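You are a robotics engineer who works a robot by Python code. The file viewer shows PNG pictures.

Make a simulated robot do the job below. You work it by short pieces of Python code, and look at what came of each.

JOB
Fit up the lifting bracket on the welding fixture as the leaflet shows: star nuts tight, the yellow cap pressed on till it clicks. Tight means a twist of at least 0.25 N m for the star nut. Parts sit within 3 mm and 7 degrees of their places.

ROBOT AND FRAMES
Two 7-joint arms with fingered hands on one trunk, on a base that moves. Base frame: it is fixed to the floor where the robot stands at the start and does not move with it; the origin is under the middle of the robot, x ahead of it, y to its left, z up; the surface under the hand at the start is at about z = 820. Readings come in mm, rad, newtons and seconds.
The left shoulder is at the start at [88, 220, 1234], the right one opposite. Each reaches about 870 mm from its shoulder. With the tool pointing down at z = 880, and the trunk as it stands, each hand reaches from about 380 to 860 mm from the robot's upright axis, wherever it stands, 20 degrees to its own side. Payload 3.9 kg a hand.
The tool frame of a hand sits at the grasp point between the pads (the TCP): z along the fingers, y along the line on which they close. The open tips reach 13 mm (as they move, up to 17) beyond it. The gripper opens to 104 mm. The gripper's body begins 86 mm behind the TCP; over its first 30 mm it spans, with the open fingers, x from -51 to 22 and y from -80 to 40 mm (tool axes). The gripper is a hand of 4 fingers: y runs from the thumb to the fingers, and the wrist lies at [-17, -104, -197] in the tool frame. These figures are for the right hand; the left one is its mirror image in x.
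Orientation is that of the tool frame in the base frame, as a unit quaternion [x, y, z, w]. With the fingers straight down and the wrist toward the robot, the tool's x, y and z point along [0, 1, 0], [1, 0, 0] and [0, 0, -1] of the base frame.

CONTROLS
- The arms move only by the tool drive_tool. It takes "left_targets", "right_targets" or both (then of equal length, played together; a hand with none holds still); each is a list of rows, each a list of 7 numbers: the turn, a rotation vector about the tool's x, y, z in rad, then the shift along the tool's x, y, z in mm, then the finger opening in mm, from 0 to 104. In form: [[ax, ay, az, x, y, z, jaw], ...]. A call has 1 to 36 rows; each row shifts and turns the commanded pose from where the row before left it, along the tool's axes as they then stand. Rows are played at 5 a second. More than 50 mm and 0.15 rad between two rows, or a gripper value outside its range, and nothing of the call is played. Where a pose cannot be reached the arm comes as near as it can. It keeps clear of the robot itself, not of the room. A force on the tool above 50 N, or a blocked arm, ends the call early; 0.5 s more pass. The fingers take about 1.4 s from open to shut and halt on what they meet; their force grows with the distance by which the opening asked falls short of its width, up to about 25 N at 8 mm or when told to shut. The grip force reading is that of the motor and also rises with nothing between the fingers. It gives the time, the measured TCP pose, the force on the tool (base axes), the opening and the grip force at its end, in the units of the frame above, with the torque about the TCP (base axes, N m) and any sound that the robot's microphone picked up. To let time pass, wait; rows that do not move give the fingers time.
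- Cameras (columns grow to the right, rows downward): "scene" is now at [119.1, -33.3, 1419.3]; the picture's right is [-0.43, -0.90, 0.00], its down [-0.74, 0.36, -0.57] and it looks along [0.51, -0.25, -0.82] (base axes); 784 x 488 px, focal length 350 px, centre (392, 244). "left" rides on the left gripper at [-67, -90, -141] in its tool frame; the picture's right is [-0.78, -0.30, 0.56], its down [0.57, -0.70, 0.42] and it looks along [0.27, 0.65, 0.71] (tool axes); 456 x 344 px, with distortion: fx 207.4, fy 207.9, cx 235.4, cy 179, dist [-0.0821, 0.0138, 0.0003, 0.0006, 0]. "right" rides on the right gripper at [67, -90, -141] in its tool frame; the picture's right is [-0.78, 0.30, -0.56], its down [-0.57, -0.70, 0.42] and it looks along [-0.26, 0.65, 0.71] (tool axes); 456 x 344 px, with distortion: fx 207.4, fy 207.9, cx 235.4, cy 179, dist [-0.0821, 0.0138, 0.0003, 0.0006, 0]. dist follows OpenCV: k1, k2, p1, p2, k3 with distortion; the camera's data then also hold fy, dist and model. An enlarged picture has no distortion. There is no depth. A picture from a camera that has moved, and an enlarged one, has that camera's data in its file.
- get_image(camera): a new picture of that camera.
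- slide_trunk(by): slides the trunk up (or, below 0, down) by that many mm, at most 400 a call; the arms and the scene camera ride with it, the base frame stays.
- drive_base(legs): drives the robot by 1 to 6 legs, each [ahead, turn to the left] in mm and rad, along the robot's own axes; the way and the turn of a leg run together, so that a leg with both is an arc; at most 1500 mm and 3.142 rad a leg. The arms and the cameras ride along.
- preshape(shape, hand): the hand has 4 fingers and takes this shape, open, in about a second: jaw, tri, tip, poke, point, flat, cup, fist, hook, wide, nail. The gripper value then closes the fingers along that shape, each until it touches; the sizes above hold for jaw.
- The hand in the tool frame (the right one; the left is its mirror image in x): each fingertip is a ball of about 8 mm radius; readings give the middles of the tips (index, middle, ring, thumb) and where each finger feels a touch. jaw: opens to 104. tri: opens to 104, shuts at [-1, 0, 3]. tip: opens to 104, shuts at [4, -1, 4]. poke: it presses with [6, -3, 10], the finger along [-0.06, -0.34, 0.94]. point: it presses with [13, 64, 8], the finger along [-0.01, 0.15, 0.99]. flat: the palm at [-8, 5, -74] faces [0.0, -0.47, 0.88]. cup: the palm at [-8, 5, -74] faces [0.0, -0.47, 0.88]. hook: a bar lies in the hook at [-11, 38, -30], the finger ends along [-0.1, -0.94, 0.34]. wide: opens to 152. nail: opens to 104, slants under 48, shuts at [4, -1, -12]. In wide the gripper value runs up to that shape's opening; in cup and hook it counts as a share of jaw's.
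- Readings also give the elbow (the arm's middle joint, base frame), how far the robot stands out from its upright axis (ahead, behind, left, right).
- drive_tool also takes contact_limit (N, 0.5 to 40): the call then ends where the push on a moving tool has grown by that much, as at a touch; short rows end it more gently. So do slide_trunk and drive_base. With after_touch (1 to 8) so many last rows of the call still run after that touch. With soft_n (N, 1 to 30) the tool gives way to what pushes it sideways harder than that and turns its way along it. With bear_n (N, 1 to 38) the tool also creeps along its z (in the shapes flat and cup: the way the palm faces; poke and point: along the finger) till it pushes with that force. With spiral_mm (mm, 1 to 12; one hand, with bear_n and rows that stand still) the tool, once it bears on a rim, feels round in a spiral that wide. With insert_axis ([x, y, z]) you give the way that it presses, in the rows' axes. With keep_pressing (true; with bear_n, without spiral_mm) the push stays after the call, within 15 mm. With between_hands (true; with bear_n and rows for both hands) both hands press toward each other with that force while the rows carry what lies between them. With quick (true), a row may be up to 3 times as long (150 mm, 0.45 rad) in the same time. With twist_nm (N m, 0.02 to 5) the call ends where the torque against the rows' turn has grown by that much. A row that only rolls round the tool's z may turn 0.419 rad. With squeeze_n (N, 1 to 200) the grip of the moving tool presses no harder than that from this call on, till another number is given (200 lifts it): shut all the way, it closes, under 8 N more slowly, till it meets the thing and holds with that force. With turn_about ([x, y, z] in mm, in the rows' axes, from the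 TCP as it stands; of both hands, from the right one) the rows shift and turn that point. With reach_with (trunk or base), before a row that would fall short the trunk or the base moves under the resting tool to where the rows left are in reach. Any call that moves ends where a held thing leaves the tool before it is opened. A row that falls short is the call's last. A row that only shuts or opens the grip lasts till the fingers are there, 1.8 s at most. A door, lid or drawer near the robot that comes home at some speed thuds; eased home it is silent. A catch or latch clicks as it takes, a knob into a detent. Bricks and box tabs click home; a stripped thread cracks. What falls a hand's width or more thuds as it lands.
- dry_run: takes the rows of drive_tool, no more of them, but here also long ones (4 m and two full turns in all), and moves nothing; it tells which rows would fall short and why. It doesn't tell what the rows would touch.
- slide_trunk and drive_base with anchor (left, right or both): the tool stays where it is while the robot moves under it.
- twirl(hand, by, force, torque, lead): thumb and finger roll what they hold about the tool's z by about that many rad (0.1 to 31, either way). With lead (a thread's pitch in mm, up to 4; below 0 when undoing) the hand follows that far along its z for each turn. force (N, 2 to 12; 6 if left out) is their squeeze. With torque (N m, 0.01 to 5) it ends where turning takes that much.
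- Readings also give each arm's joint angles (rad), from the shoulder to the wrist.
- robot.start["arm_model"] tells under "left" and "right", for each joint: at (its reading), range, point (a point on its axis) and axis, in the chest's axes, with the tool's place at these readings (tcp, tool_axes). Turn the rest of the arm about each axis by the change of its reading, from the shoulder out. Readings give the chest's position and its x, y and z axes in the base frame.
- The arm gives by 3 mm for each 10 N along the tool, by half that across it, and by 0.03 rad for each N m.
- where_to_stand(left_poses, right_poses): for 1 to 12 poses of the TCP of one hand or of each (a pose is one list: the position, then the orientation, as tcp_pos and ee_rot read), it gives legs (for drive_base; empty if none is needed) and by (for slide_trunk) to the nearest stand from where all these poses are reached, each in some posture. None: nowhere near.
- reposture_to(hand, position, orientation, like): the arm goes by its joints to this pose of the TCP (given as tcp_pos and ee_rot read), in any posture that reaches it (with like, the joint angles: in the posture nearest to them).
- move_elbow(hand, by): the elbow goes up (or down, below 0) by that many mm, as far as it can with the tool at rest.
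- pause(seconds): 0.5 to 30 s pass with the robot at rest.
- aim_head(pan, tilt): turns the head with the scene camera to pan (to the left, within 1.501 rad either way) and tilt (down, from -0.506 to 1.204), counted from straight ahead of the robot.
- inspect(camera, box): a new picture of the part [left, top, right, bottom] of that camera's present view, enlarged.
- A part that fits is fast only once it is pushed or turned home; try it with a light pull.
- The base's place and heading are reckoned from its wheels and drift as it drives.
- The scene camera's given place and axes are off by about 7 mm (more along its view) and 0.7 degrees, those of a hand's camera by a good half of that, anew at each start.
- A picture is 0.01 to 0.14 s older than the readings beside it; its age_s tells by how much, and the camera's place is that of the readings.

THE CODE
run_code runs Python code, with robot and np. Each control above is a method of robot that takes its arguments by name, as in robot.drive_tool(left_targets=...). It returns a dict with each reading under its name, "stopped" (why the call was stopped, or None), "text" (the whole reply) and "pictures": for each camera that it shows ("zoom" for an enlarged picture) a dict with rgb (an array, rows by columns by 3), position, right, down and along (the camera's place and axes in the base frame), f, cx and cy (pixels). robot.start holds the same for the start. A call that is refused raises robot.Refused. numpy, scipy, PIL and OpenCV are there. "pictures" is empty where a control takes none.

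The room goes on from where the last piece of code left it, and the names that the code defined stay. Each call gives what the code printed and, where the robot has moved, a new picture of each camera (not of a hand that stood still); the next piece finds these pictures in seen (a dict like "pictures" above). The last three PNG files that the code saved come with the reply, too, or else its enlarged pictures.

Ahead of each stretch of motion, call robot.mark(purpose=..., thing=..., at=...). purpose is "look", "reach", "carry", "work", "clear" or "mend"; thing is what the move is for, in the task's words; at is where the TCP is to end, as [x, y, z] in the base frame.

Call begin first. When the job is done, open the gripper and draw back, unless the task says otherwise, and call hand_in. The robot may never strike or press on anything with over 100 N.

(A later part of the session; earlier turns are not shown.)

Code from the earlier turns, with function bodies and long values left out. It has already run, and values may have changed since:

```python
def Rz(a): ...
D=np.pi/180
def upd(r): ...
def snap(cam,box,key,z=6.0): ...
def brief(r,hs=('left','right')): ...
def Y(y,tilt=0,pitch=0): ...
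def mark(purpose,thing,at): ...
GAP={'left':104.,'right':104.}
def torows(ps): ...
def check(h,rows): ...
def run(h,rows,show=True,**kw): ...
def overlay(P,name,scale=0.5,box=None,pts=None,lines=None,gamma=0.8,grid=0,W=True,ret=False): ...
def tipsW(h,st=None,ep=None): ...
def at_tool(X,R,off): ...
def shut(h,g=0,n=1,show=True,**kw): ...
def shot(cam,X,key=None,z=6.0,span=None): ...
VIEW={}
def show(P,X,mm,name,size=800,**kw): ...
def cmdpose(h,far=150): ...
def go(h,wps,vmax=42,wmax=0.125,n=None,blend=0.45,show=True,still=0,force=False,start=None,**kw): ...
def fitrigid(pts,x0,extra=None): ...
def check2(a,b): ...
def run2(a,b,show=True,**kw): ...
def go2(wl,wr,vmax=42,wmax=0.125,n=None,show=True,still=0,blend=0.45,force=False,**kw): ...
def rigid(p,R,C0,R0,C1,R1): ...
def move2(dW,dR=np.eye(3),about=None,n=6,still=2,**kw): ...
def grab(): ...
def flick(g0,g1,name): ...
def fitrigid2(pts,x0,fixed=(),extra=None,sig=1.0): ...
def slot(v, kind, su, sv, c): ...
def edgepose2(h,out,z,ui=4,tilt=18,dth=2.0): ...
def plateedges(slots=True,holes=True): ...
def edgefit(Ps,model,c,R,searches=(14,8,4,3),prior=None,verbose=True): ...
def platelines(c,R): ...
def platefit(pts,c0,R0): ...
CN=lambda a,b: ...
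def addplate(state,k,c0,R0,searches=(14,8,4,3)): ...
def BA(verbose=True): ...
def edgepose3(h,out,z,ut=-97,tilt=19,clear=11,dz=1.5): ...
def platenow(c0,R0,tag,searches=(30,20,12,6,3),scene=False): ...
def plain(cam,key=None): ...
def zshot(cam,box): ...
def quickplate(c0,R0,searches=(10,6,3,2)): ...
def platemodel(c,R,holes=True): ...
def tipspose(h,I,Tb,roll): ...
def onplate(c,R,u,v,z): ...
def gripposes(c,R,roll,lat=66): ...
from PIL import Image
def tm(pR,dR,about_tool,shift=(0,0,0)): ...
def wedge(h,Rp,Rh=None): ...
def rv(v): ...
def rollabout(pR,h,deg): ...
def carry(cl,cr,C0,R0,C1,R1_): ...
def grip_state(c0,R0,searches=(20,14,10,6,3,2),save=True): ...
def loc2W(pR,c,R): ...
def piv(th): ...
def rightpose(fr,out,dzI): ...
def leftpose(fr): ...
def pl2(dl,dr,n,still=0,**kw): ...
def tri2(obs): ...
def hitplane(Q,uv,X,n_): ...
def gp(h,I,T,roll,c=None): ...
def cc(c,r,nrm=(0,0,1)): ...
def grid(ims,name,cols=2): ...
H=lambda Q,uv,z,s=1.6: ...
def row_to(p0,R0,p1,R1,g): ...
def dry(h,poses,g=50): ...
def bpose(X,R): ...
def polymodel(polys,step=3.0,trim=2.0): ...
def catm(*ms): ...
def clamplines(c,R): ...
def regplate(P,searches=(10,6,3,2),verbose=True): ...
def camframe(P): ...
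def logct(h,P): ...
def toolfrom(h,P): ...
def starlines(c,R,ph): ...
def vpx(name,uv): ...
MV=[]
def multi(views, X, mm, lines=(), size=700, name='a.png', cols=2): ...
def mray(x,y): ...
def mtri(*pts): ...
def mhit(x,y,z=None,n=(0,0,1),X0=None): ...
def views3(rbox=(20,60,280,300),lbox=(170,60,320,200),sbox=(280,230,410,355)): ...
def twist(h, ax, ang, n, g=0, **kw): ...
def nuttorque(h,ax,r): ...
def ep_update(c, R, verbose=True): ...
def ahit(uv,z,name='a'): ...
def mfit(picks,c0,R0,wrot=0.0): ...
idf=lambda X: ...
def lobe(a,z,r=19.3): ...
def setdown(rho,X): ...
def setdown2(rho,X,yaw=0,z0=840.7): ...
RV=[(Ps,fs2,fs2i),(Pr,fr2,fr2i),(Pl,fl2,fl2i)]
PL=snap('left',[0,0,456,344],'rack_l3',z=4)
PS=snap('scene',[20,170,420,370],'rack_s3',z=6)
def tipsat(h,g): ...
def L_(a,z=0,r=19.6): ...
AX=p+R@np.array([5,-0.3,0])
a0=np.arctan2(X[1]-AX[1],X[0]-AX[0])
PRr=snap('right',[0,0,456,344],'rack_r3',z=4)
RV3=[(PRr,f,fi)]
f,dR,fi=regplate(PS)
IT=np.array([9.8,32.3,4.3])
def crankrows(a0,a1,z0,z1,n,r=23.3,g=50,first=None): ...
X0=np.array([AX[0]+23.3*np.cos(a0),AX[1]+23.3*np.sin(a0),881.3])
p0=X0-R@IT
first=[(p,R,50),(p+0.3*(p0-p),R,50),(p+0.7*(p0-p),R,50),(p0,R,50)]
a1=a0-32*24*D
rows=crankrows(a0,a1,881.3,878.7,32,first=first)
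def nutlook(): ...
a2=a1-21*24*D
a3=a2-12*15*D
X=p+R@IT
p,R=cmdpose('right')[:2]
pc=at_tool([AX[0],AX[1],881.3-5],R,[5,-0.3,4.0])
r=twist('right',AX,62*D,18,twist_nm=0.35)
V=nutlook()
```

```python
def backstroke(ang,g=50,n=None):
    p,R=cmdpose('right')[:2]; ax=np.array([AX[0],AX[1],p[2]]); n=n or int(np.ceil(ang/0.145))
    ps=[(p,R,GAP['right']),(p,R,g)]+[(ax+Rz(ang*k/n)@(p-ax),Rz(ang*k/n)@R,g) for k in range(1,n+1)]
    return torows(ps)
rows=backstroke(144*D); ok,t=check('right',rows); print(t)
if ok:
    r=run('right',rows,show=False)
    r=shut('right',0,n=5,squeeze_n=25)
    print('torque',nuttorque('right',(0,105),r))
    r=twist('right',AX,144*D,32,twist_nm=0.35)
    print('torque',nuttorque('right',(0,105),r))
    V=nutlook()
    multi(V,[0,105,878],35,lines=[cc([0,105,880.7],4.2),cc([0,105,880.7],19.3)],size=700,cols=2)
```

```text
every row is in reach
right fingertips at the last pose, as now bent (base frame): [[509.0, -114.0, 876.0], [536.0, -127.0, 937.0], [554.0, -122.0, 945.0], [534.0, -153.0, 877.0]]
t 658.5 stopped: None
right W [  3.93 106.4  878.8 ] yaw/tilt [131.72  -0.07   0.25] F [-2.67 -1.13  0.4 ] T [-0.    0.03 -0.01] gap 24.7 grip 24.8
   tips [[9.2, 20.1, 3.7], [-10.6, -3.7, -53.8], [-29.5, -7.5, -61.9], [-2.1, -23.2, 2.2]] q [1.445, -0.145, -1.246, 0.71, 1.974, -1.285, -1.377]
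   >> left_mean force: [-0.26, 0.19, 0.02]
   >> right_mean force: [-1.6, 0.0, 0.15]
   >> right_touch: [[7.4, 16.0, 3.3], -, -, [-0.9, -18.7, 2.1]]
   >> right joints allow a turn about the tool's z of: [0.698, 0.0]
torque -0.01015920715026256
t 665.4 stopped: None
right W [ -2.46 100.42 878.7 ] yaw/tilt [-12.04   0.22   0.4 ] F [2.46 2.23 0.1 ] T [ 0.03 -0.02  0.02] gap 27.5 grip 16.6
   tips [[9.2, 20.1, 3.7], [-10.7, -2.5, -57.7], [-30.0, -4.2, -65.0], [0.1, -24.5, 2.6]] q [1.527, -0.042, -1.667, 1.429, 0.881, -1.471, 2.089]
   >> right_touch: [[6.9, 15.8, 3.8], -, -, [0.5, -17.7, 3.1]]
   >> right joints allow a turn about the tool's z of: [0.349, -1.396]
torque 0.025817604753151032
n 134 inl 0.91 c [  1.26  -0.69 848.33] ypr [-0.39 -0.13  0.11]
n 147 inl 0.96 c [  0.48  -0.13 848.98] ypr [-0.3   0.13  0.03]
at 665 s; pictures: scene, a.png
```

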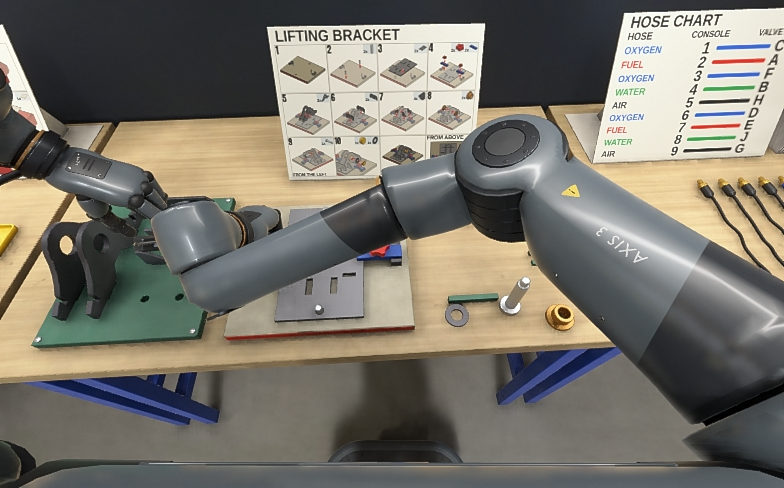

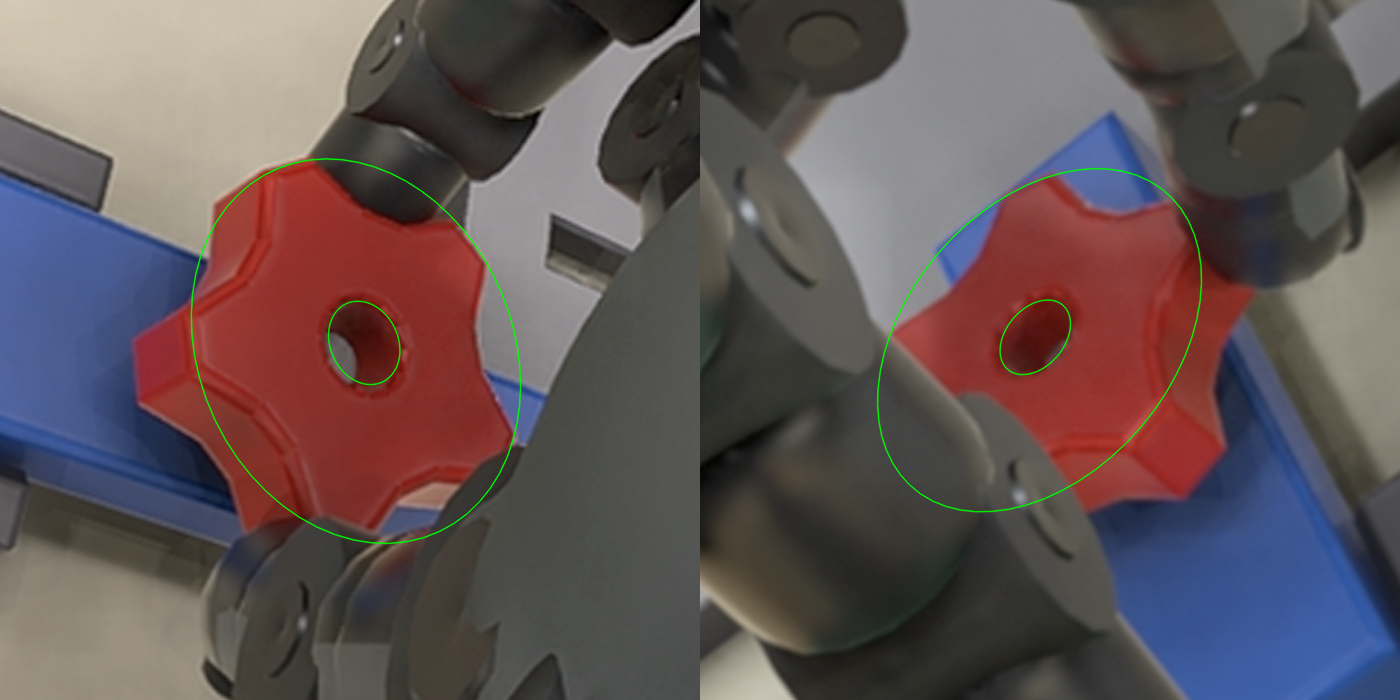

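```python
rows=backstroke(144*D); ok,t=check('right',rows); print(t)
if ok:
    r=run('right',rows,show=False)
    r=shut('right',0,n=5,squeeze_n=25,show=False)
    print('torque',nuttorque('right',(0,105),r))
    r=twist('right',AX,144*D,32,twist_nm=0.35)
    print('torque',nuttorque('right',(0,105),r))
    V=nutlook()
    multi(V,[0,105,878],35,lines=[cc([0,105,880.7],4.2),cc([0,105,880.7],19.3)],size=700,cols=2)
```

```text
every row is in reach
right fingertips at the last pose, as now bent (base frame): [[509.0, -114.0, 876.0], [535.0, -127.0, 938.0], [554.0, -122.0, 945.0], [533.0, -152.0, 877.0]]
torque -0.06086842351417668
t 679.6 stopped: None
right W [ -2.88 100.68 878.2 ] yaw/tilt [-12.04   0.01   0.26] F [0.77 3.29 0.3 ] T [ 0.04 -0.02  0.01] gap 26.2 grip 25.4
   tips [[8.7, 19.1, 4.1], [-11.3, -1.5, -57.7], [-29.8, -5.4, -63.6], [0.5, -23.6, 3.2]] q [1.576, -0.042, -1.698, 1.435, 0.929, -1.442, 2.114]
   >> right_touch: [[8.2, 16.4, 4.1], -, -, [0.6, -17.6, 3.0]]
   >> right joints allow a turn about the tool's z of: [0.349, -1.396]
torque 0.003843720589810548
n 129 inl 0.91 c [ -0.9   -2.04 849.69] ypr [-0.91  0.02  0.06]
n 158 inl 0.89 c [  0.46  -0.41 848.44] ypr [-0.3   0.3  -0.05]
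at 680 s; pictures: scene, a.png
```

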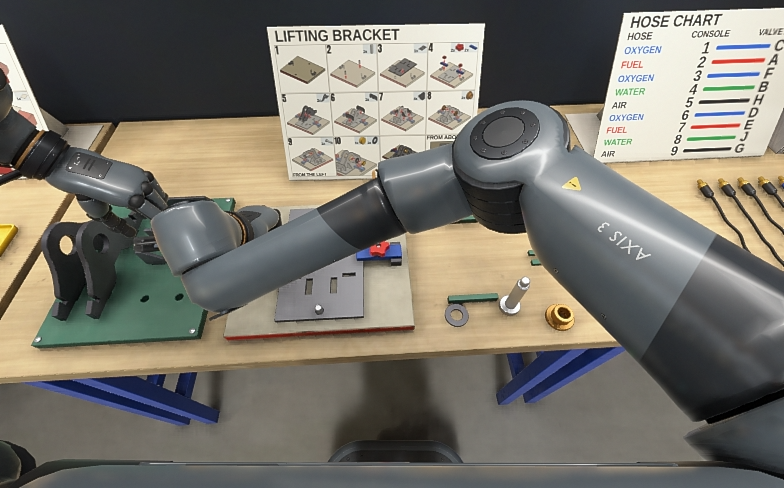

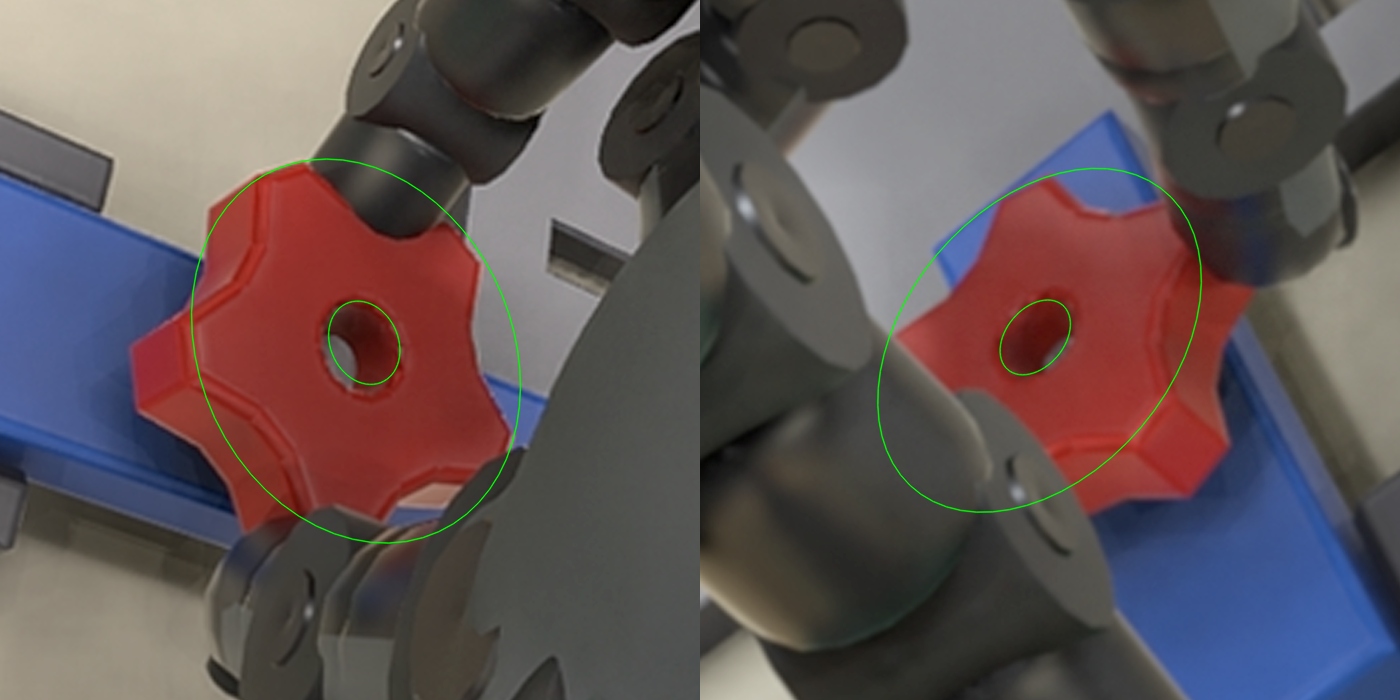

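```python
print(mtri((361,348),(1034,335)))
Pr=shot('right',np.array([0,105,868]),z=6); Pl=shot('left',np.array([0,105,868]),z=6)
show(Pr,[0,105,868],28,'a.png',size=750,gamma=0.5); show(Pl,[0,105,868],28,'b.png',size=750,gamma=0.5)
grid([Image.open('a.png'),Image.open('b.png')],'a.png',2)
```

```text
(array([ -0.41, 105.16, 880.87]), array([0.38, 0.38]))
at 680 s; pictures: b.png, a.png
```

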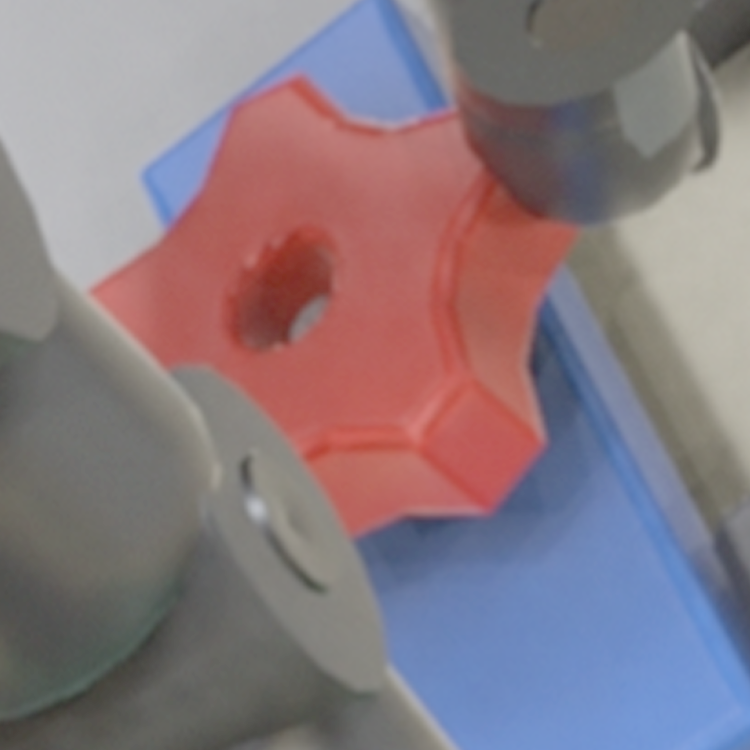

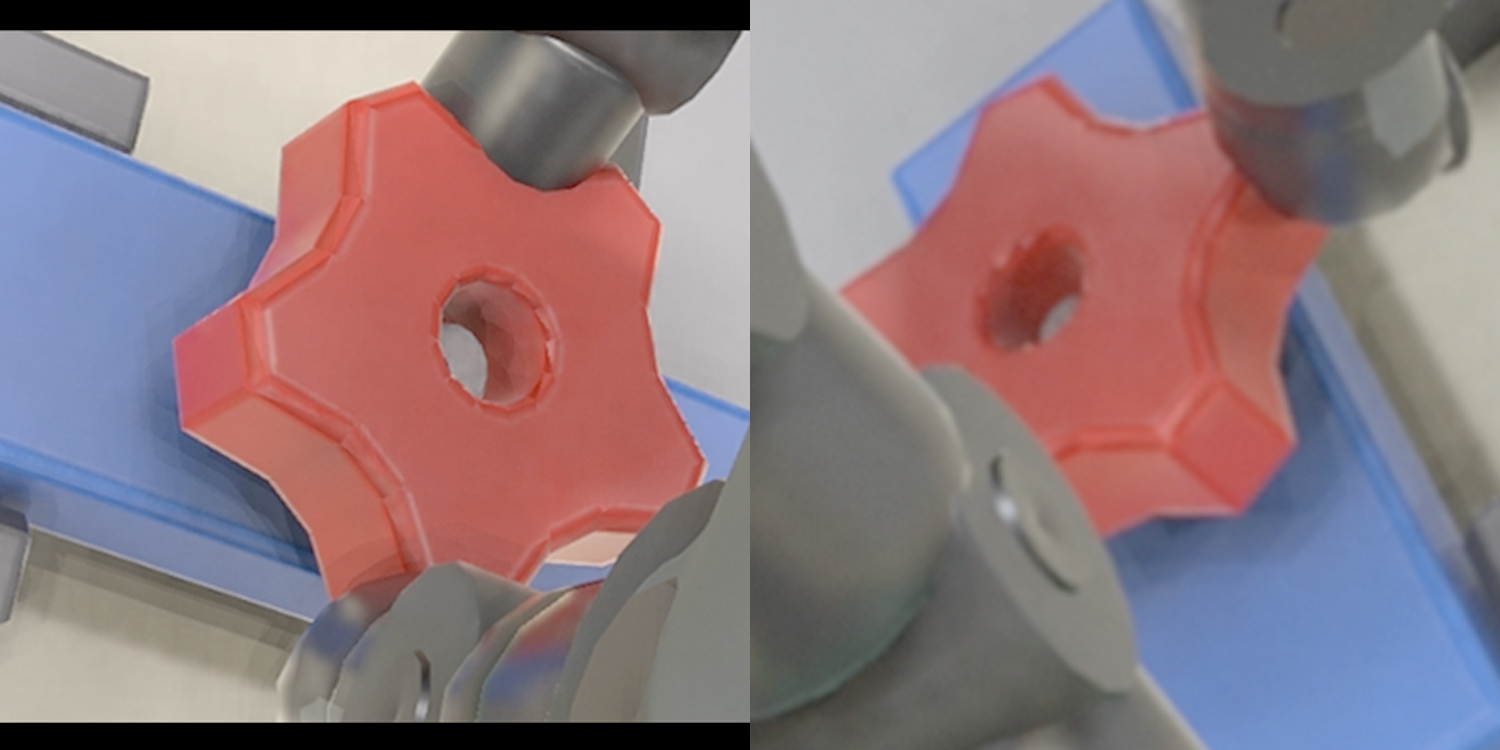

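```python
rows=backstroke(144*D); ok,t=check('right',rows); print(t)
if ok:
    r=run('right',rows,show=False)
    r=shut('right',0,n=5,squeeze_n=25,show=False)
    print('torque',nuttorque('right',(0,105),r))
    r=twist('right',AX,144*D,36,twist_nm=0.35)
    print('torque',nuttorque('right',(0,105),r))
    V=nutlook()
    multi(V,[0,105,878],35,lines=[cc([0,105,880.7],4.2),cc([0,105,880.7],19.3)],size=700,cols=2)
```

```text
every row is in reach
right fingertips at the last pose, as now bent (base frame): [[509.0, -115.0, 876.0], [535.0, -128.0, 937.0], [554.0, -124.0, 944.0], [532.0, -151.0, 877.0]]
torque -0.07114067808313738
t 692.9 stopped: stopped in row 23 (right hand): the torque grew by the amount asked; the commanded pose is now the measured one
right W [  1.04 102.19 878.6 ] yaw/tilt [43.99  0.06 -0.1 ] F [-0.91 -0.99 -0.5 ] T [ 0.03 -0.04  0.32] gap 25.0 grip 24.5
   tips [[8.3, 19.1, 3.4], [-10.6, -2.2, -57.2], [-30.6, -4.6, -64.8], [-1.5, -23.3, 2.9]] q [1.655, 0.227, -1.854, 1.627, 0.801, -0.693, 1.428]
   >> right_touch: [[7.6, 16.0, 4.2], -, -, [-1.8, -18.4, 3.0]]
   >> right joints allow a turn about the tool's z of: [1.222, -0.524]
   >> stopped in row 23 (right hand): the torque grew by the amount asked; the commanded pose is now the measured one
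torque 0.31642102418754453
n 106 inl 0.98 c [  0.58  -0.01 847.45] ypr [-0.31 -0.06  0.05]
n 160 inl 0.95 c [  0.47   0.52 849.14] ypr [-0.31  0.1   0.06]
at 693 s; pictures: scene, right, a.png
```

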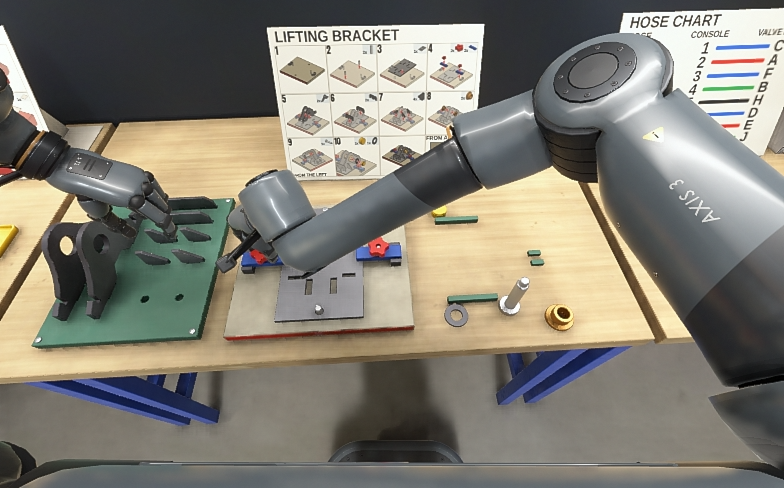

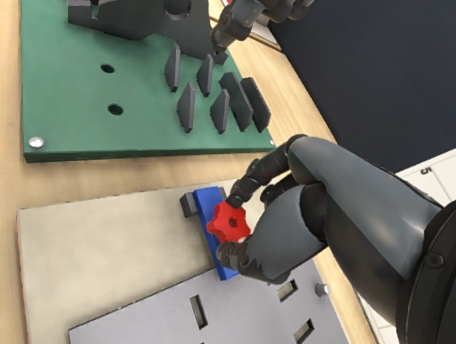

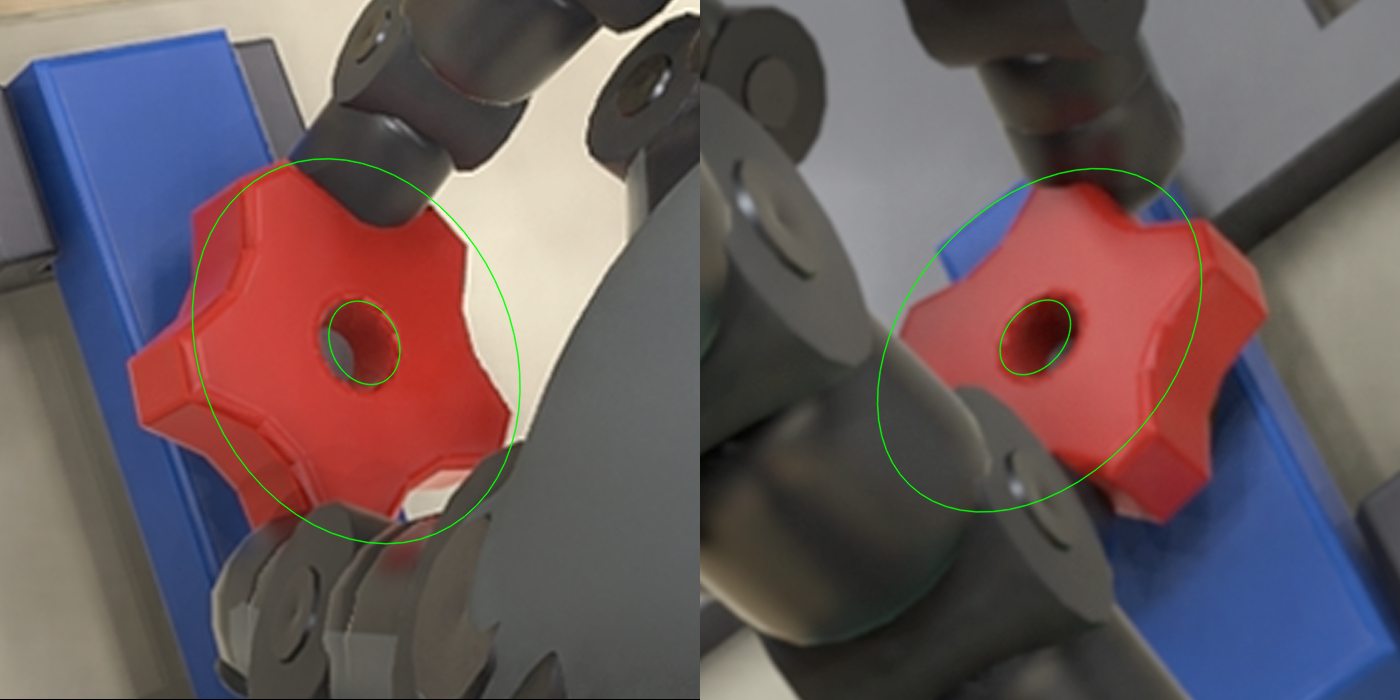

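```python
r=twist('right',AX,2.2*D,3,twist_nm=0.12)
print('torque',nuttorque('right',(0,105),r))
PSc=snap('scene',[260,15,495,190],'leaf_s4',z=6)
overlay(PSc,'a.png',1.0)
```

```text
t 694.6 stopped: stopped in row 3 (right hand): the torque grew by the amount asked; the commanded pose is now the measured one
right W [  0.82 102.21 878.6 ] yaw/tilt [42.85  0.1  -0.35] F [ 0.05 -0.41 -0.2 ] T [0.01 0.01 0.4 ] gap 25.2 grip 24.7
   tips [[8.3, 19.1, 3.4], [-10.6, -2.2, -57.2], [-30.6, -4.6, -64.8], [-1.5, -23.3, 2.9]] q [1.649, 0.227, -1.848, 1.63, 0.789, -0.712, 1.45]
   >> right_touch: [[6.3, 16.2, 4.4], -, -, [-0.2, -17.4, 3.3]]
   >> right joints allow a turn about the tool's z of: [1.222, -0.524]
   >> stopped in row 3 (right hand): the torque grew by the amount asked; the commanded pose is now the measured one
torque 0.39980366925326943
at 695 s; pictures: scene, a.png
```

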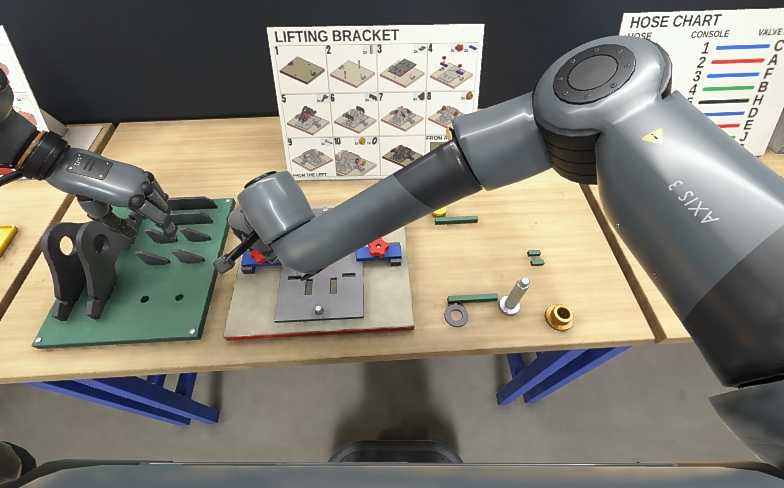

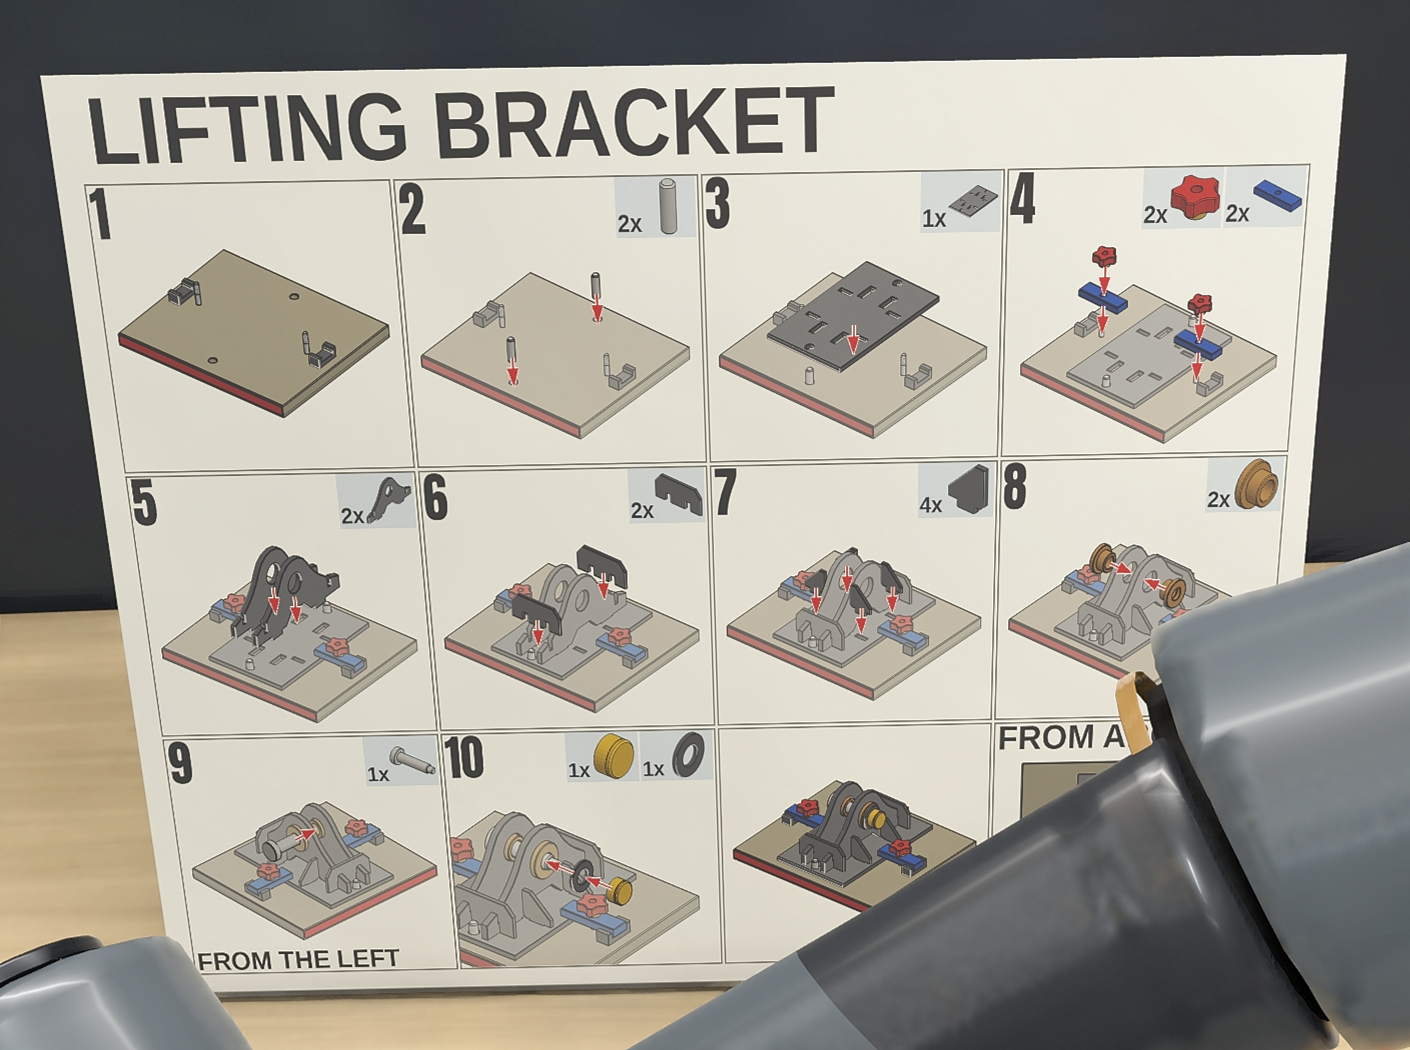

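```python
PRr=snap('right',[0,0,456,344],'rack_r4',z=4); f,dR,fi=regplate(PRr); RV3.append((PRr,f,fi))
vs=[RV3[2],RV3[0],RV[0],RV[1],RV[2],RV3[3]]
multi(vs,[15,410,885],130,size=600,cols=3)
```

```text
n 109 inl 0.99 c [  0.82  -0.28 848.41] ypr [-0.24 -0.12  0.03]
at 695 s; pictures: a.png
```

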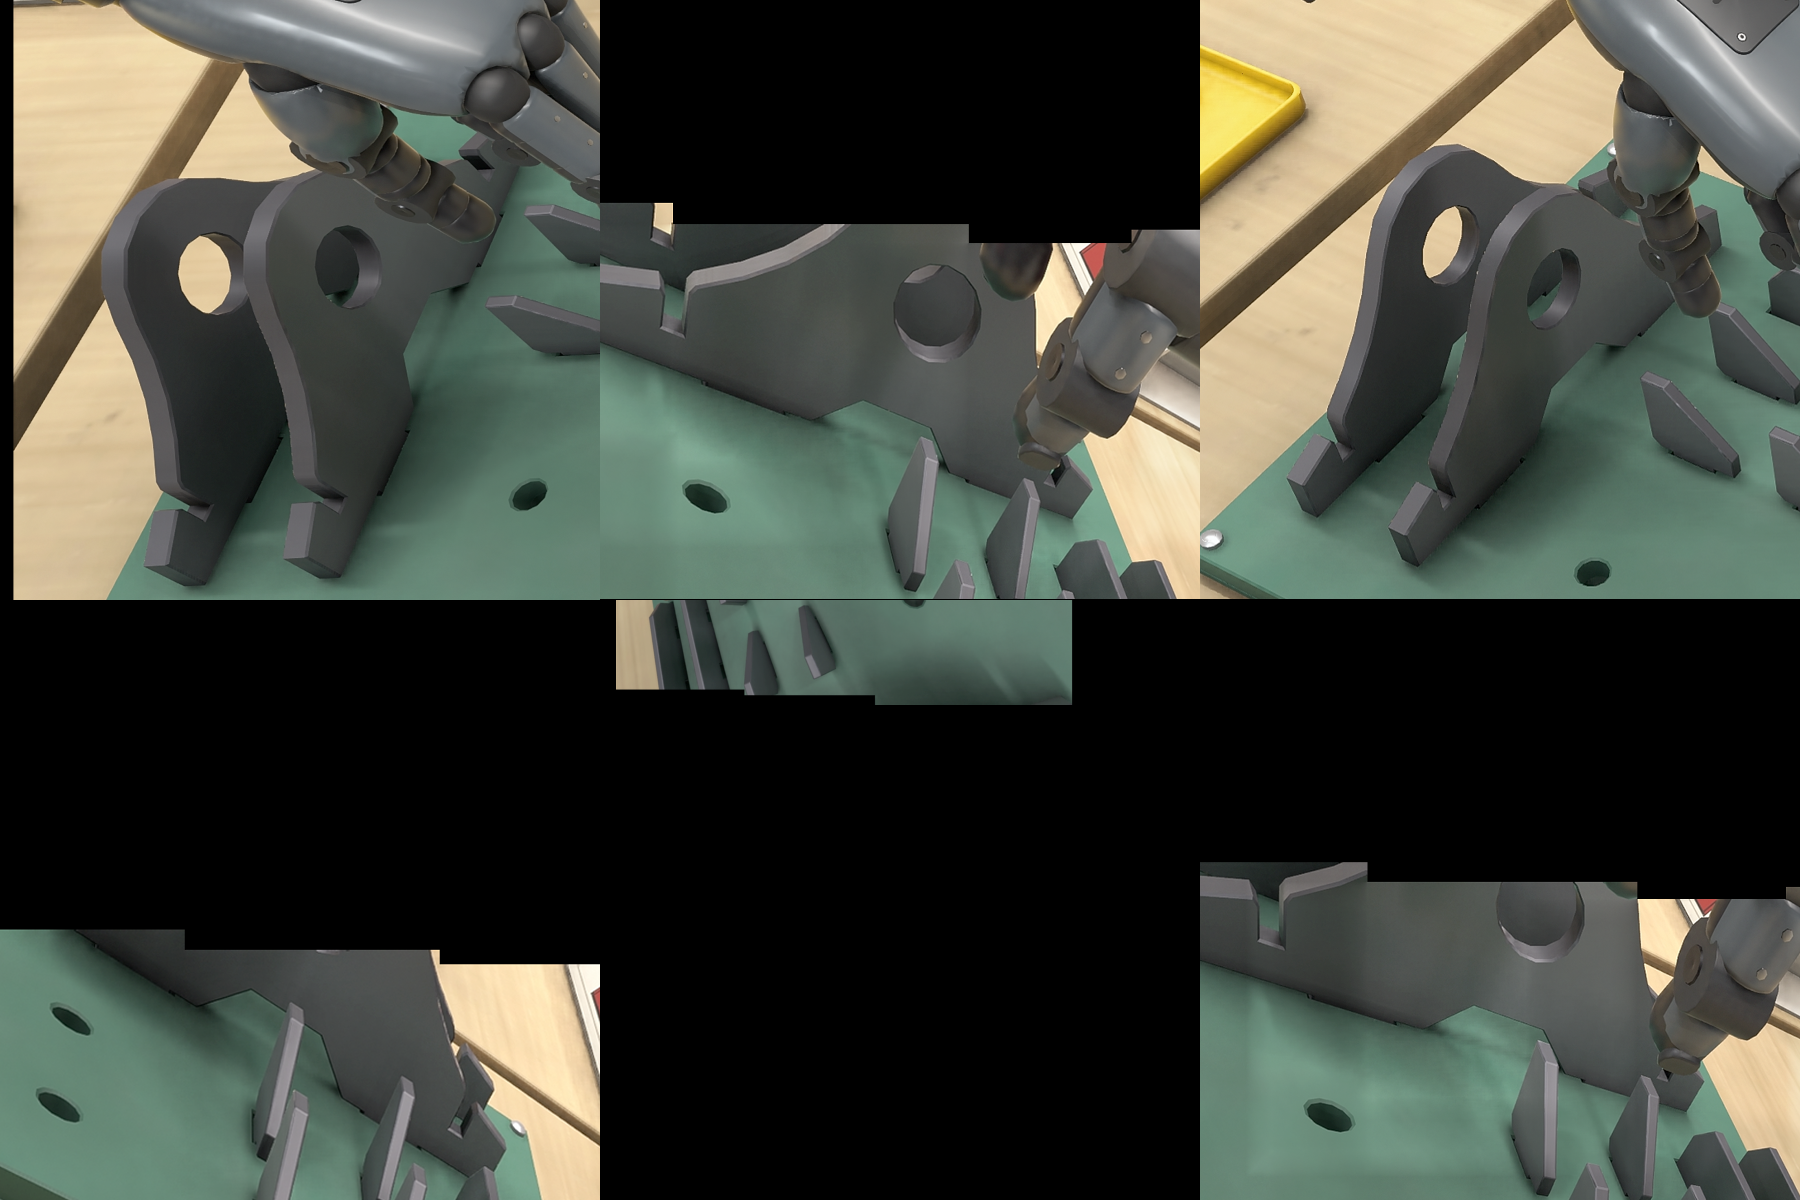

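```python
import functools
def multig(views,X,mm,lines=(),size=700,name='a.png',cols=2,gamma=0.6):
    MV.clear(); ims=[]
    for P_,f,fi in views:
        show(P_,fi(np.array(X,float)),mm,'a.png',size=size,lines=[fi(l) for l in lines],gamma=gamma); ims.append(Image.open('a.png').copy())
        MV.append((VIEW['a'],f,fi))
    MV.append((size,cols)); grid(ims,name,cols)
multig([RV3[2],RV3[0],RV[0],RV3[3]],[-15,392,875],115,size=900,cols=2)
```

```text
at 695 s; pictures: a.png
```

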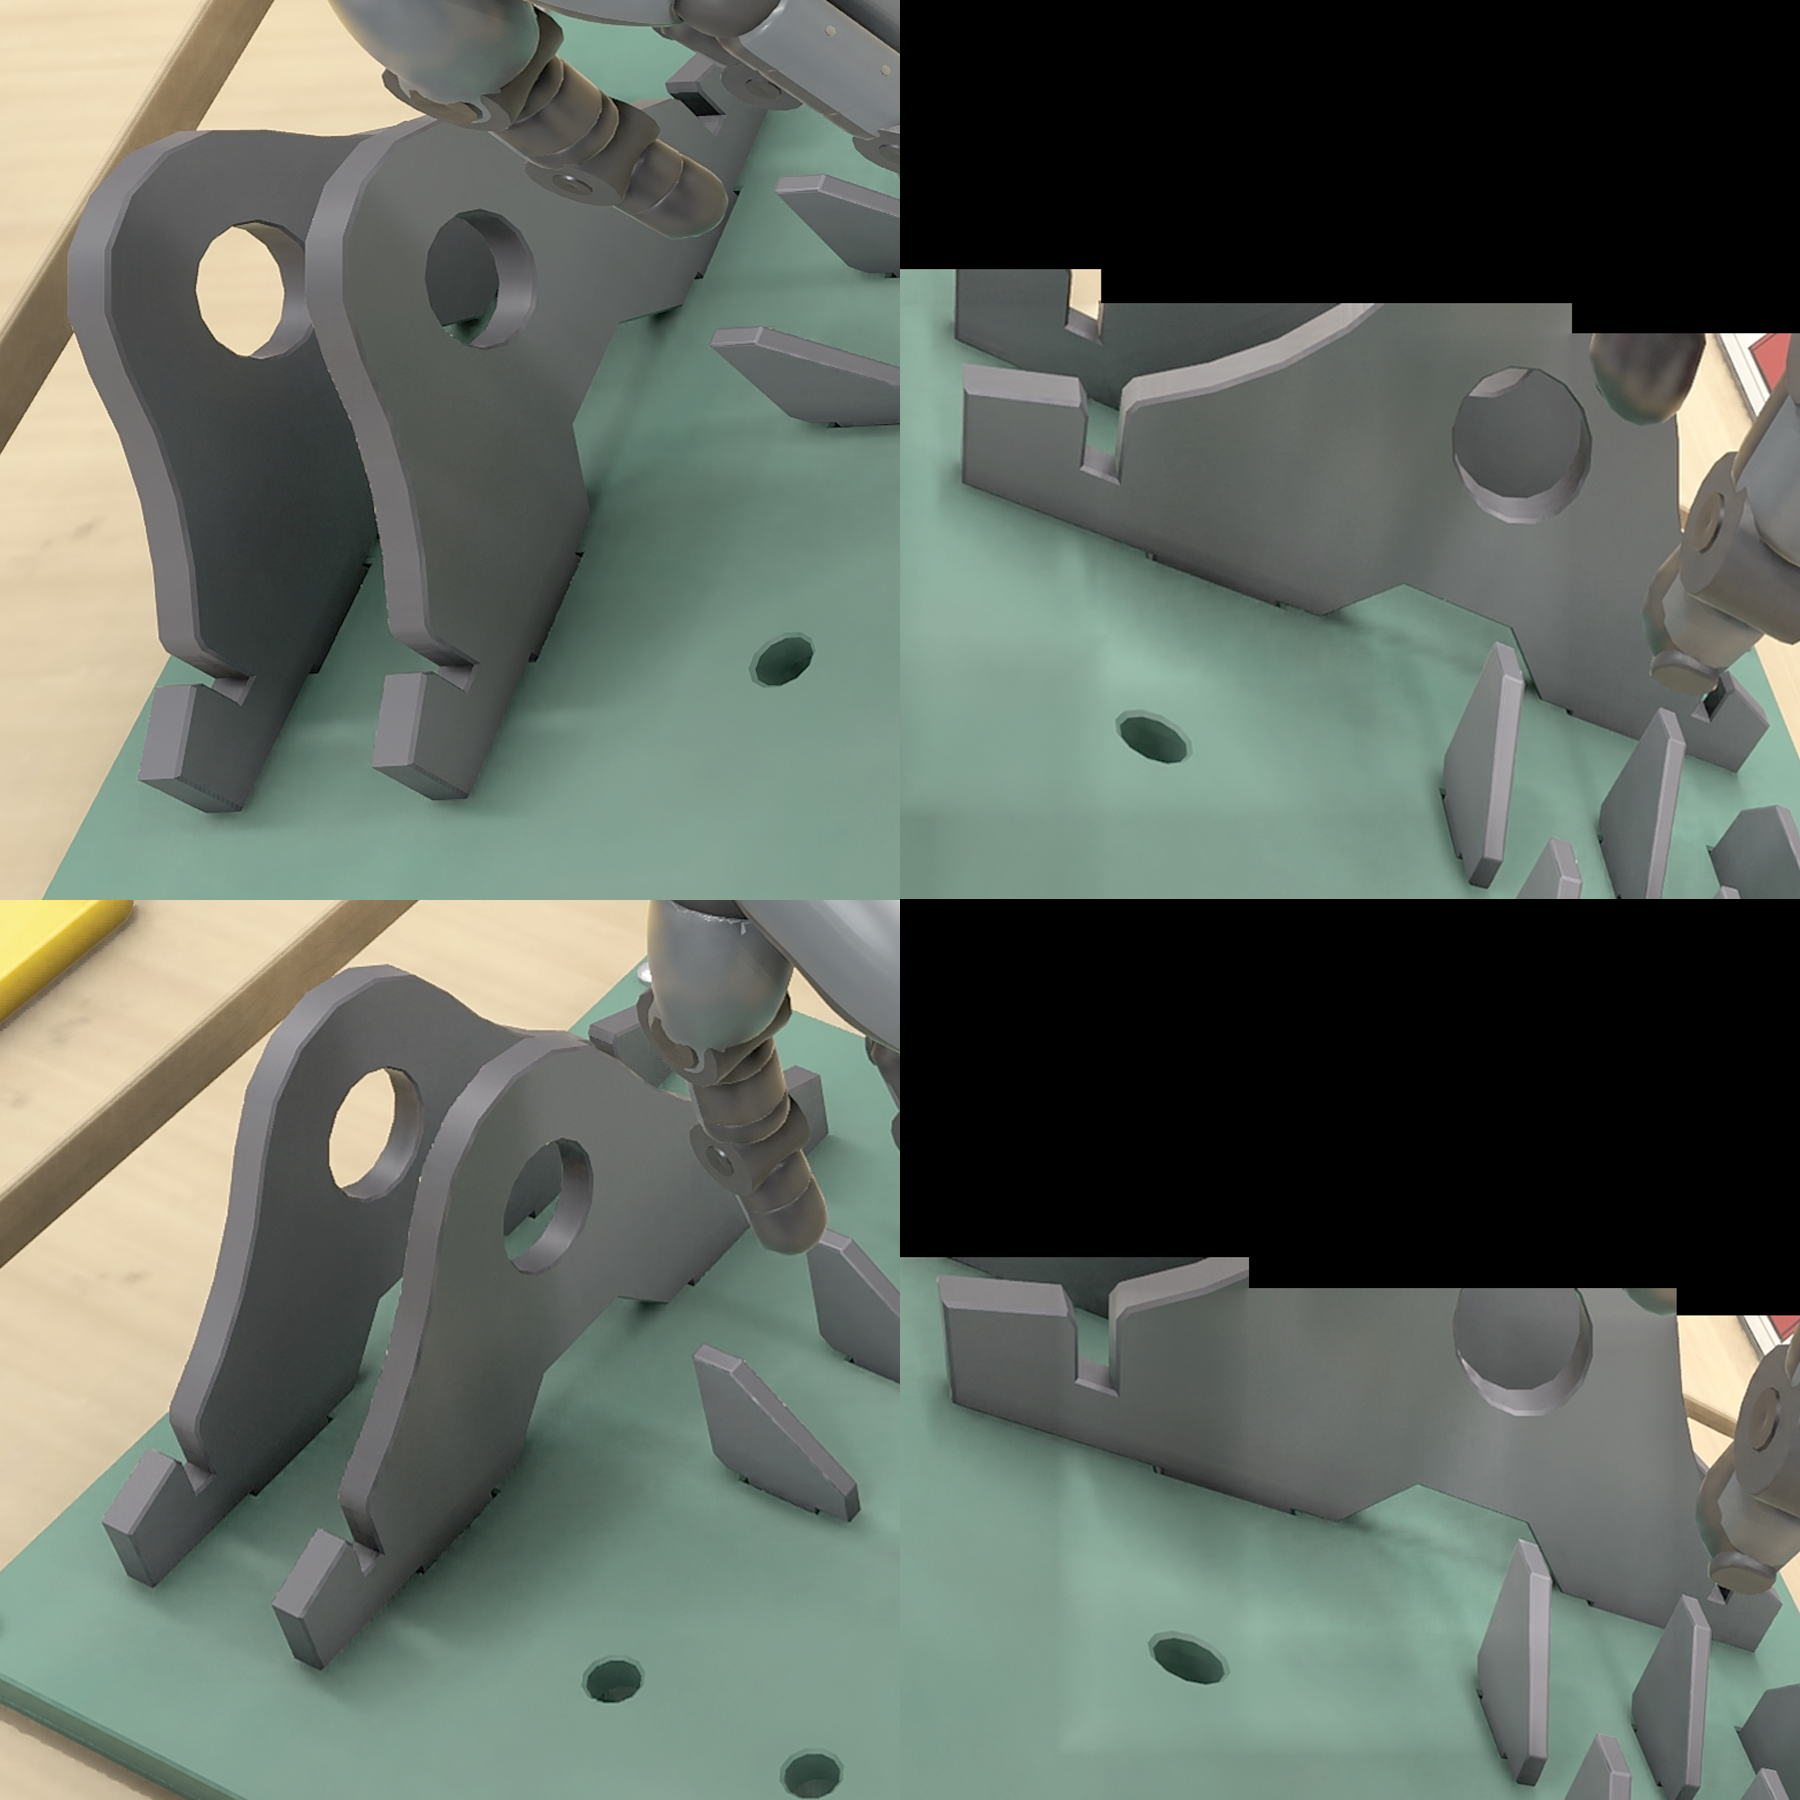

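```python
pts={'near bot':[(468,796),(964,483),(323,1668),(954,1402)],
'near top':[(413,766),(965,394),(298,1608),(945,1306)],
'arch n':[(574,424),(1404,584),(544,1373),(1417,1485)],
'arch f':[(615,321),(1510,628),(618,1297),(1528,1523)],
'foot n':[(588,512),(1323,615),(1338,1521)],
'foot f':[(684,302),(1541,699),(667,1302),(1563,1592)],
'hole':[(481,279),(1522,444),(548,1206)],
'notch b1':[(468,691),(1081,470),(1075,1383)],
'notch b2':[(479,663),(1120,485),(1119,1397)],
'slot n':[(534,660),(1150,558),(421,1573),(1157,1472)],
'slot f':[(582,555),(1280,606),(498,1494),(1294,1513)],
'slot2 n':[(699,277),(1570,713),(691,1284),(1591,1605)],
'far bot':[(1737,772),(828,1132),(1753,1652)],
'far top':[(1769,724),(821,1076),(1782,1603)],
'L2 near bot':[(243,808),(154,1586),(956,338)],
'L2 hole':[(253,289),(377,1133)],
'L2 near top':[(182,777),(130,1529)],
}
for k,v in pts.items(): print(k,*mtri(*v))
```

```text
near bot [-93.64 381.82 836.55] [0.3  0.58 0.54 0.37]
near top [-93.21 382.99 856.05] [0.79 1.2  2.48 0.67]
arch n [  4.52 382.22 853.63] [0.3  0.21 0.23 0.33]
arch f [ 37.24 382.75 853.5 ] [0.87 0.67 0.52 0.02]
foot n [-12.6  383.46 835.65] [0.56 0.19 0.45]
foot f [ 55.58 382.59 835.56] [0.59 0.5  0.15 0.15]
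hole [ 19.81 381.   900.36] [0.15 0.43 0.28]
notch b1 [-71.82 381.34 850.13] [0.68 0.39 0.42]
notch b2 [-63.64 382.33 849.65] [0.47 0.38 0.17]
slot n [-55.65 381.23 835.13] [0.26 0.24 0.24 0.27]
slot f [-24.84 380.01 835.95] [0.54 0.34 0.46 0.26]
slot2 n [ 65.68 381.99 834.55] [0.23 0.19 0.3  0.23]
far bot [135.   382.62 835.28] [0.16 0.12 0.28]
far top [133.13 380.62 857.98] [0.22 0.29 0.13]
L2 near bot [-93.41 437.52 836.17] [0.3  0.35 0.58]
L2 hole [ 12.59 426.65 910.71] [0.15 0.15]
L2 near top [-89.15 444.15 849.63] [0.87 0.87]
at 695 s; pictures: none, as the robot has not moved
```

```python
print('L2 bot',mhit(243,808,835.7),mhit(154,1586,835.7),mhit(956,338,835.7))
print('L2 hole',mhit(253,289,900.4),mhit(377,1133,900.4))
print('L1 bot',mhit(468,796,835.7),mhit(323,1668,835.7),mhit(964,483,835.7),' left corner',mhit(432,799,835.7),mhit(207,811,835.7))
print('top w',mhit(373,765,857),mhit(413,766,857),mhit(272,1601,857),mhit(298,1608,857))
ny=(0,1,0);X0=(0,382,0)
for nm,uv in dict(hl=(1452,445),hr=(1592,450),ht=(1523,367),hb=(1523,523),n1=(1081,406),n2=(1130,408),o1=(1190,395),o2=(1300,350),o3=(1378,308)).items(): print(nm,mhit(*uv,n=ny,X0=X0))
for uv in [(422,630),(421,560),(402,470),(372,390),(346,315),(344,245),(362,185),(395,142),(432,122)]: print(uv,mhit(*uv,n=ny,X0=X0))
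for uv in [(370,1505),(400,1415),(420,1320),(440,1205),(470,1130),(510,1075),(552,1050),(600,1047),(690,1102)]: print(uv,mhit(*uv,n=ny,X0=X0))
```

```text
L2 bot [-92.86 438.05 835.7 ] [-92.9  438.32 835.7 ] [-93.83 437.57 835.7 ]
L2 hole [ 20.42 437.94 900.4 ] [ 20.37 436.2  900.4 ]
L1 bot [-93.05 382.92 835.7 ] [-92.64 382.78 835.7 ] [-93.78 382.12 835.7 ]  left corner [-93.31 391.64 835.7 ] [-93.12 446.71 835.7 ]
top w [-93.24 390.99 857.  ] [-94.1  381.12 857.  ] [-92.73 391.67 857.  ] [-91.33 384.58 857.  ]
hl [  4.04 382.   891.82]
hr [ 36.9  382.   906.41]
ht [ 13.34 382.   915.02]
hb [ 27.87 382.   882.25]
n1 [-73.04 382.   863.31]
n2 [-63.87 382.   867.39]
o1 [-52.84 382.   875.7 ]
o2 [-33.41 382.   895.17]
o3 [-20.36 382.   910.57]
(422, 630) [-64.09 382.   870.41]
(421, 560) [-49.47 382.   879.41]
(402, 470) [-33.23 382.   895.56]
(372, 390) [-20.95 382.   912.93]
(346, 315) [ -9.39 382.   928.33]
(344, 245) [  4.7  382.   937.37]
(362, 185) [ 20.11 382.   940.64]
(395, 142) [ 34.94 382.   938.37]
(432, 122) [ 46.05 382.   932.1 ]
(370, 1505) [-62.29 382.   867.88]
(400, 1415) [-44.46 382.   883.6 ]
(420, 1320) [-29.3  382.   902.99]
(440, 1205) [-12.69 382.   926.85]
(470, 1130) [  2.95 382.   938.07]
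(510, 1075) [ 19.97 382.   942.1 ]
(552, 1050) [ 35.47 382.   938.34]
(600, 1047) [ 51.75 382.   927.38]
(690, 1102) [ 79.88 382.   888.47]
at 695 s; pictures: none, as the robot has not moved
```

```python
LU=20.4; L1V=387.0; L2V=442.5
p,R=cmdpose('right')[:2]
mark('clear','star nut',[110,-170,935])
r=go('right',[(p,R,50),(p+[0,0,45],R,50),(np.array([70,-60,940.]),Y(65),50),(np.array([110,-170,935.]),Y(75),50)],vmax=40)
RL=Y(-90); pg=np.array([LU-1,L1V,932.5])
mark('reach','lug',pg)
r=upd(robot.preshape(shape='tri',hand='left')); GAP['left']=104; brief(r,('left',))
r=go('left',[(np.array([10,330,985.]),RL,50),(pg+[0,0,45],RL,36),(pg,RL,36)],vmax=36,still=1)
T=tipsW('left')
def vw(cam,box,z,reg=True):
    P_=snap(cam,box,'v_'+cam,z=z)
    if cam!='scene': logct(cam,P_)
    if not reg: return (P_,idf,idf)
    f,dR,fi=regplate(P_); return (P_,f,fi)
V=[vw('scene',[10,170,420,350],6),vw('left',[0,0,456,344],3,False),vw('right',[0,0,456,344],4)]
multig(V,[LU,L1V,925],55,lines=[cc(T[i],8,(1,0,0)) for i in (0,1,3)]+[cc([LU,L1V-4.75,900.4],18,(0,1,0)),cc([LU,L1V+4.75,900.4],18,(0,1,0))],size=600,cols=3)
```

```text
t 698.5 stopped: None
right W [ 105.83 -169.83  935.5 ] yaw/tilt [74.88  0.11 -0.33] F [ 0.01 -0.32  0.4 ] T [0.01 0.01 0.01] gap 50.7 grip 0.0
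   tips [[9.4, 32.2, 3.9], [-11.0, -2.9, -46.1], [-29.5, -6.8, -53.8], [0.3, -34.1, 2.5]] q [1.557, 0.906, -1.648, 1.648, 2.077, -0.642, -0.585]
   >> right joints allow a turn about the tool's z of: [0.175, -1.571]
t 699.4 stopped: None
left W [ -8.71 249.04 965.3 ] yaw/tilt [-89.99  -0.04   0.23] F [ 0.33 -0.3   0.  ] T [-0.01 -0.01 -0.01] gap 92.3 grip 0.0
   tips [[-12.0, 58.4, 2.9], [10.8, 52.4, 4.9], [29.4, -6.6, -54.1], [0.5, -59.8, 1.2]] q [0.663, 1.78, -0.827, 1.826, 2.407, -1.192, -1.442]
t 701.7 stopped: None
left W [ 20.66 389.69 934.8 ] yaw/tilt [-89.99  -0.04   0.23] F [ 0.36 -0.93  0.4 ] T [ 0.06 -0.03  0.  ] gap 37.3 grip 0.1
   tips [[-9.0, 25.2, 4.0], [10.7, 26.5, 3.7], [29.4, -6.6, -54.1], [0.7, -27.2, 2.3]] q [0.663, 1.545, -0.806, 1.218, 2.309, -1.511, -1.745]
   >> left joints allow a turn about the tool's z of: [1.571, -1.222]
n 273 inl 0.99 c [  1.06  -0.18 848.33] ypr [-0.24 -0.25  0.01]
n 264 inl 1.00 c [  1.46   0.55 850.86] ypr [-0.31  0.01 -0.16]
at 702 s; pictures: scene, right, left, a.png
```

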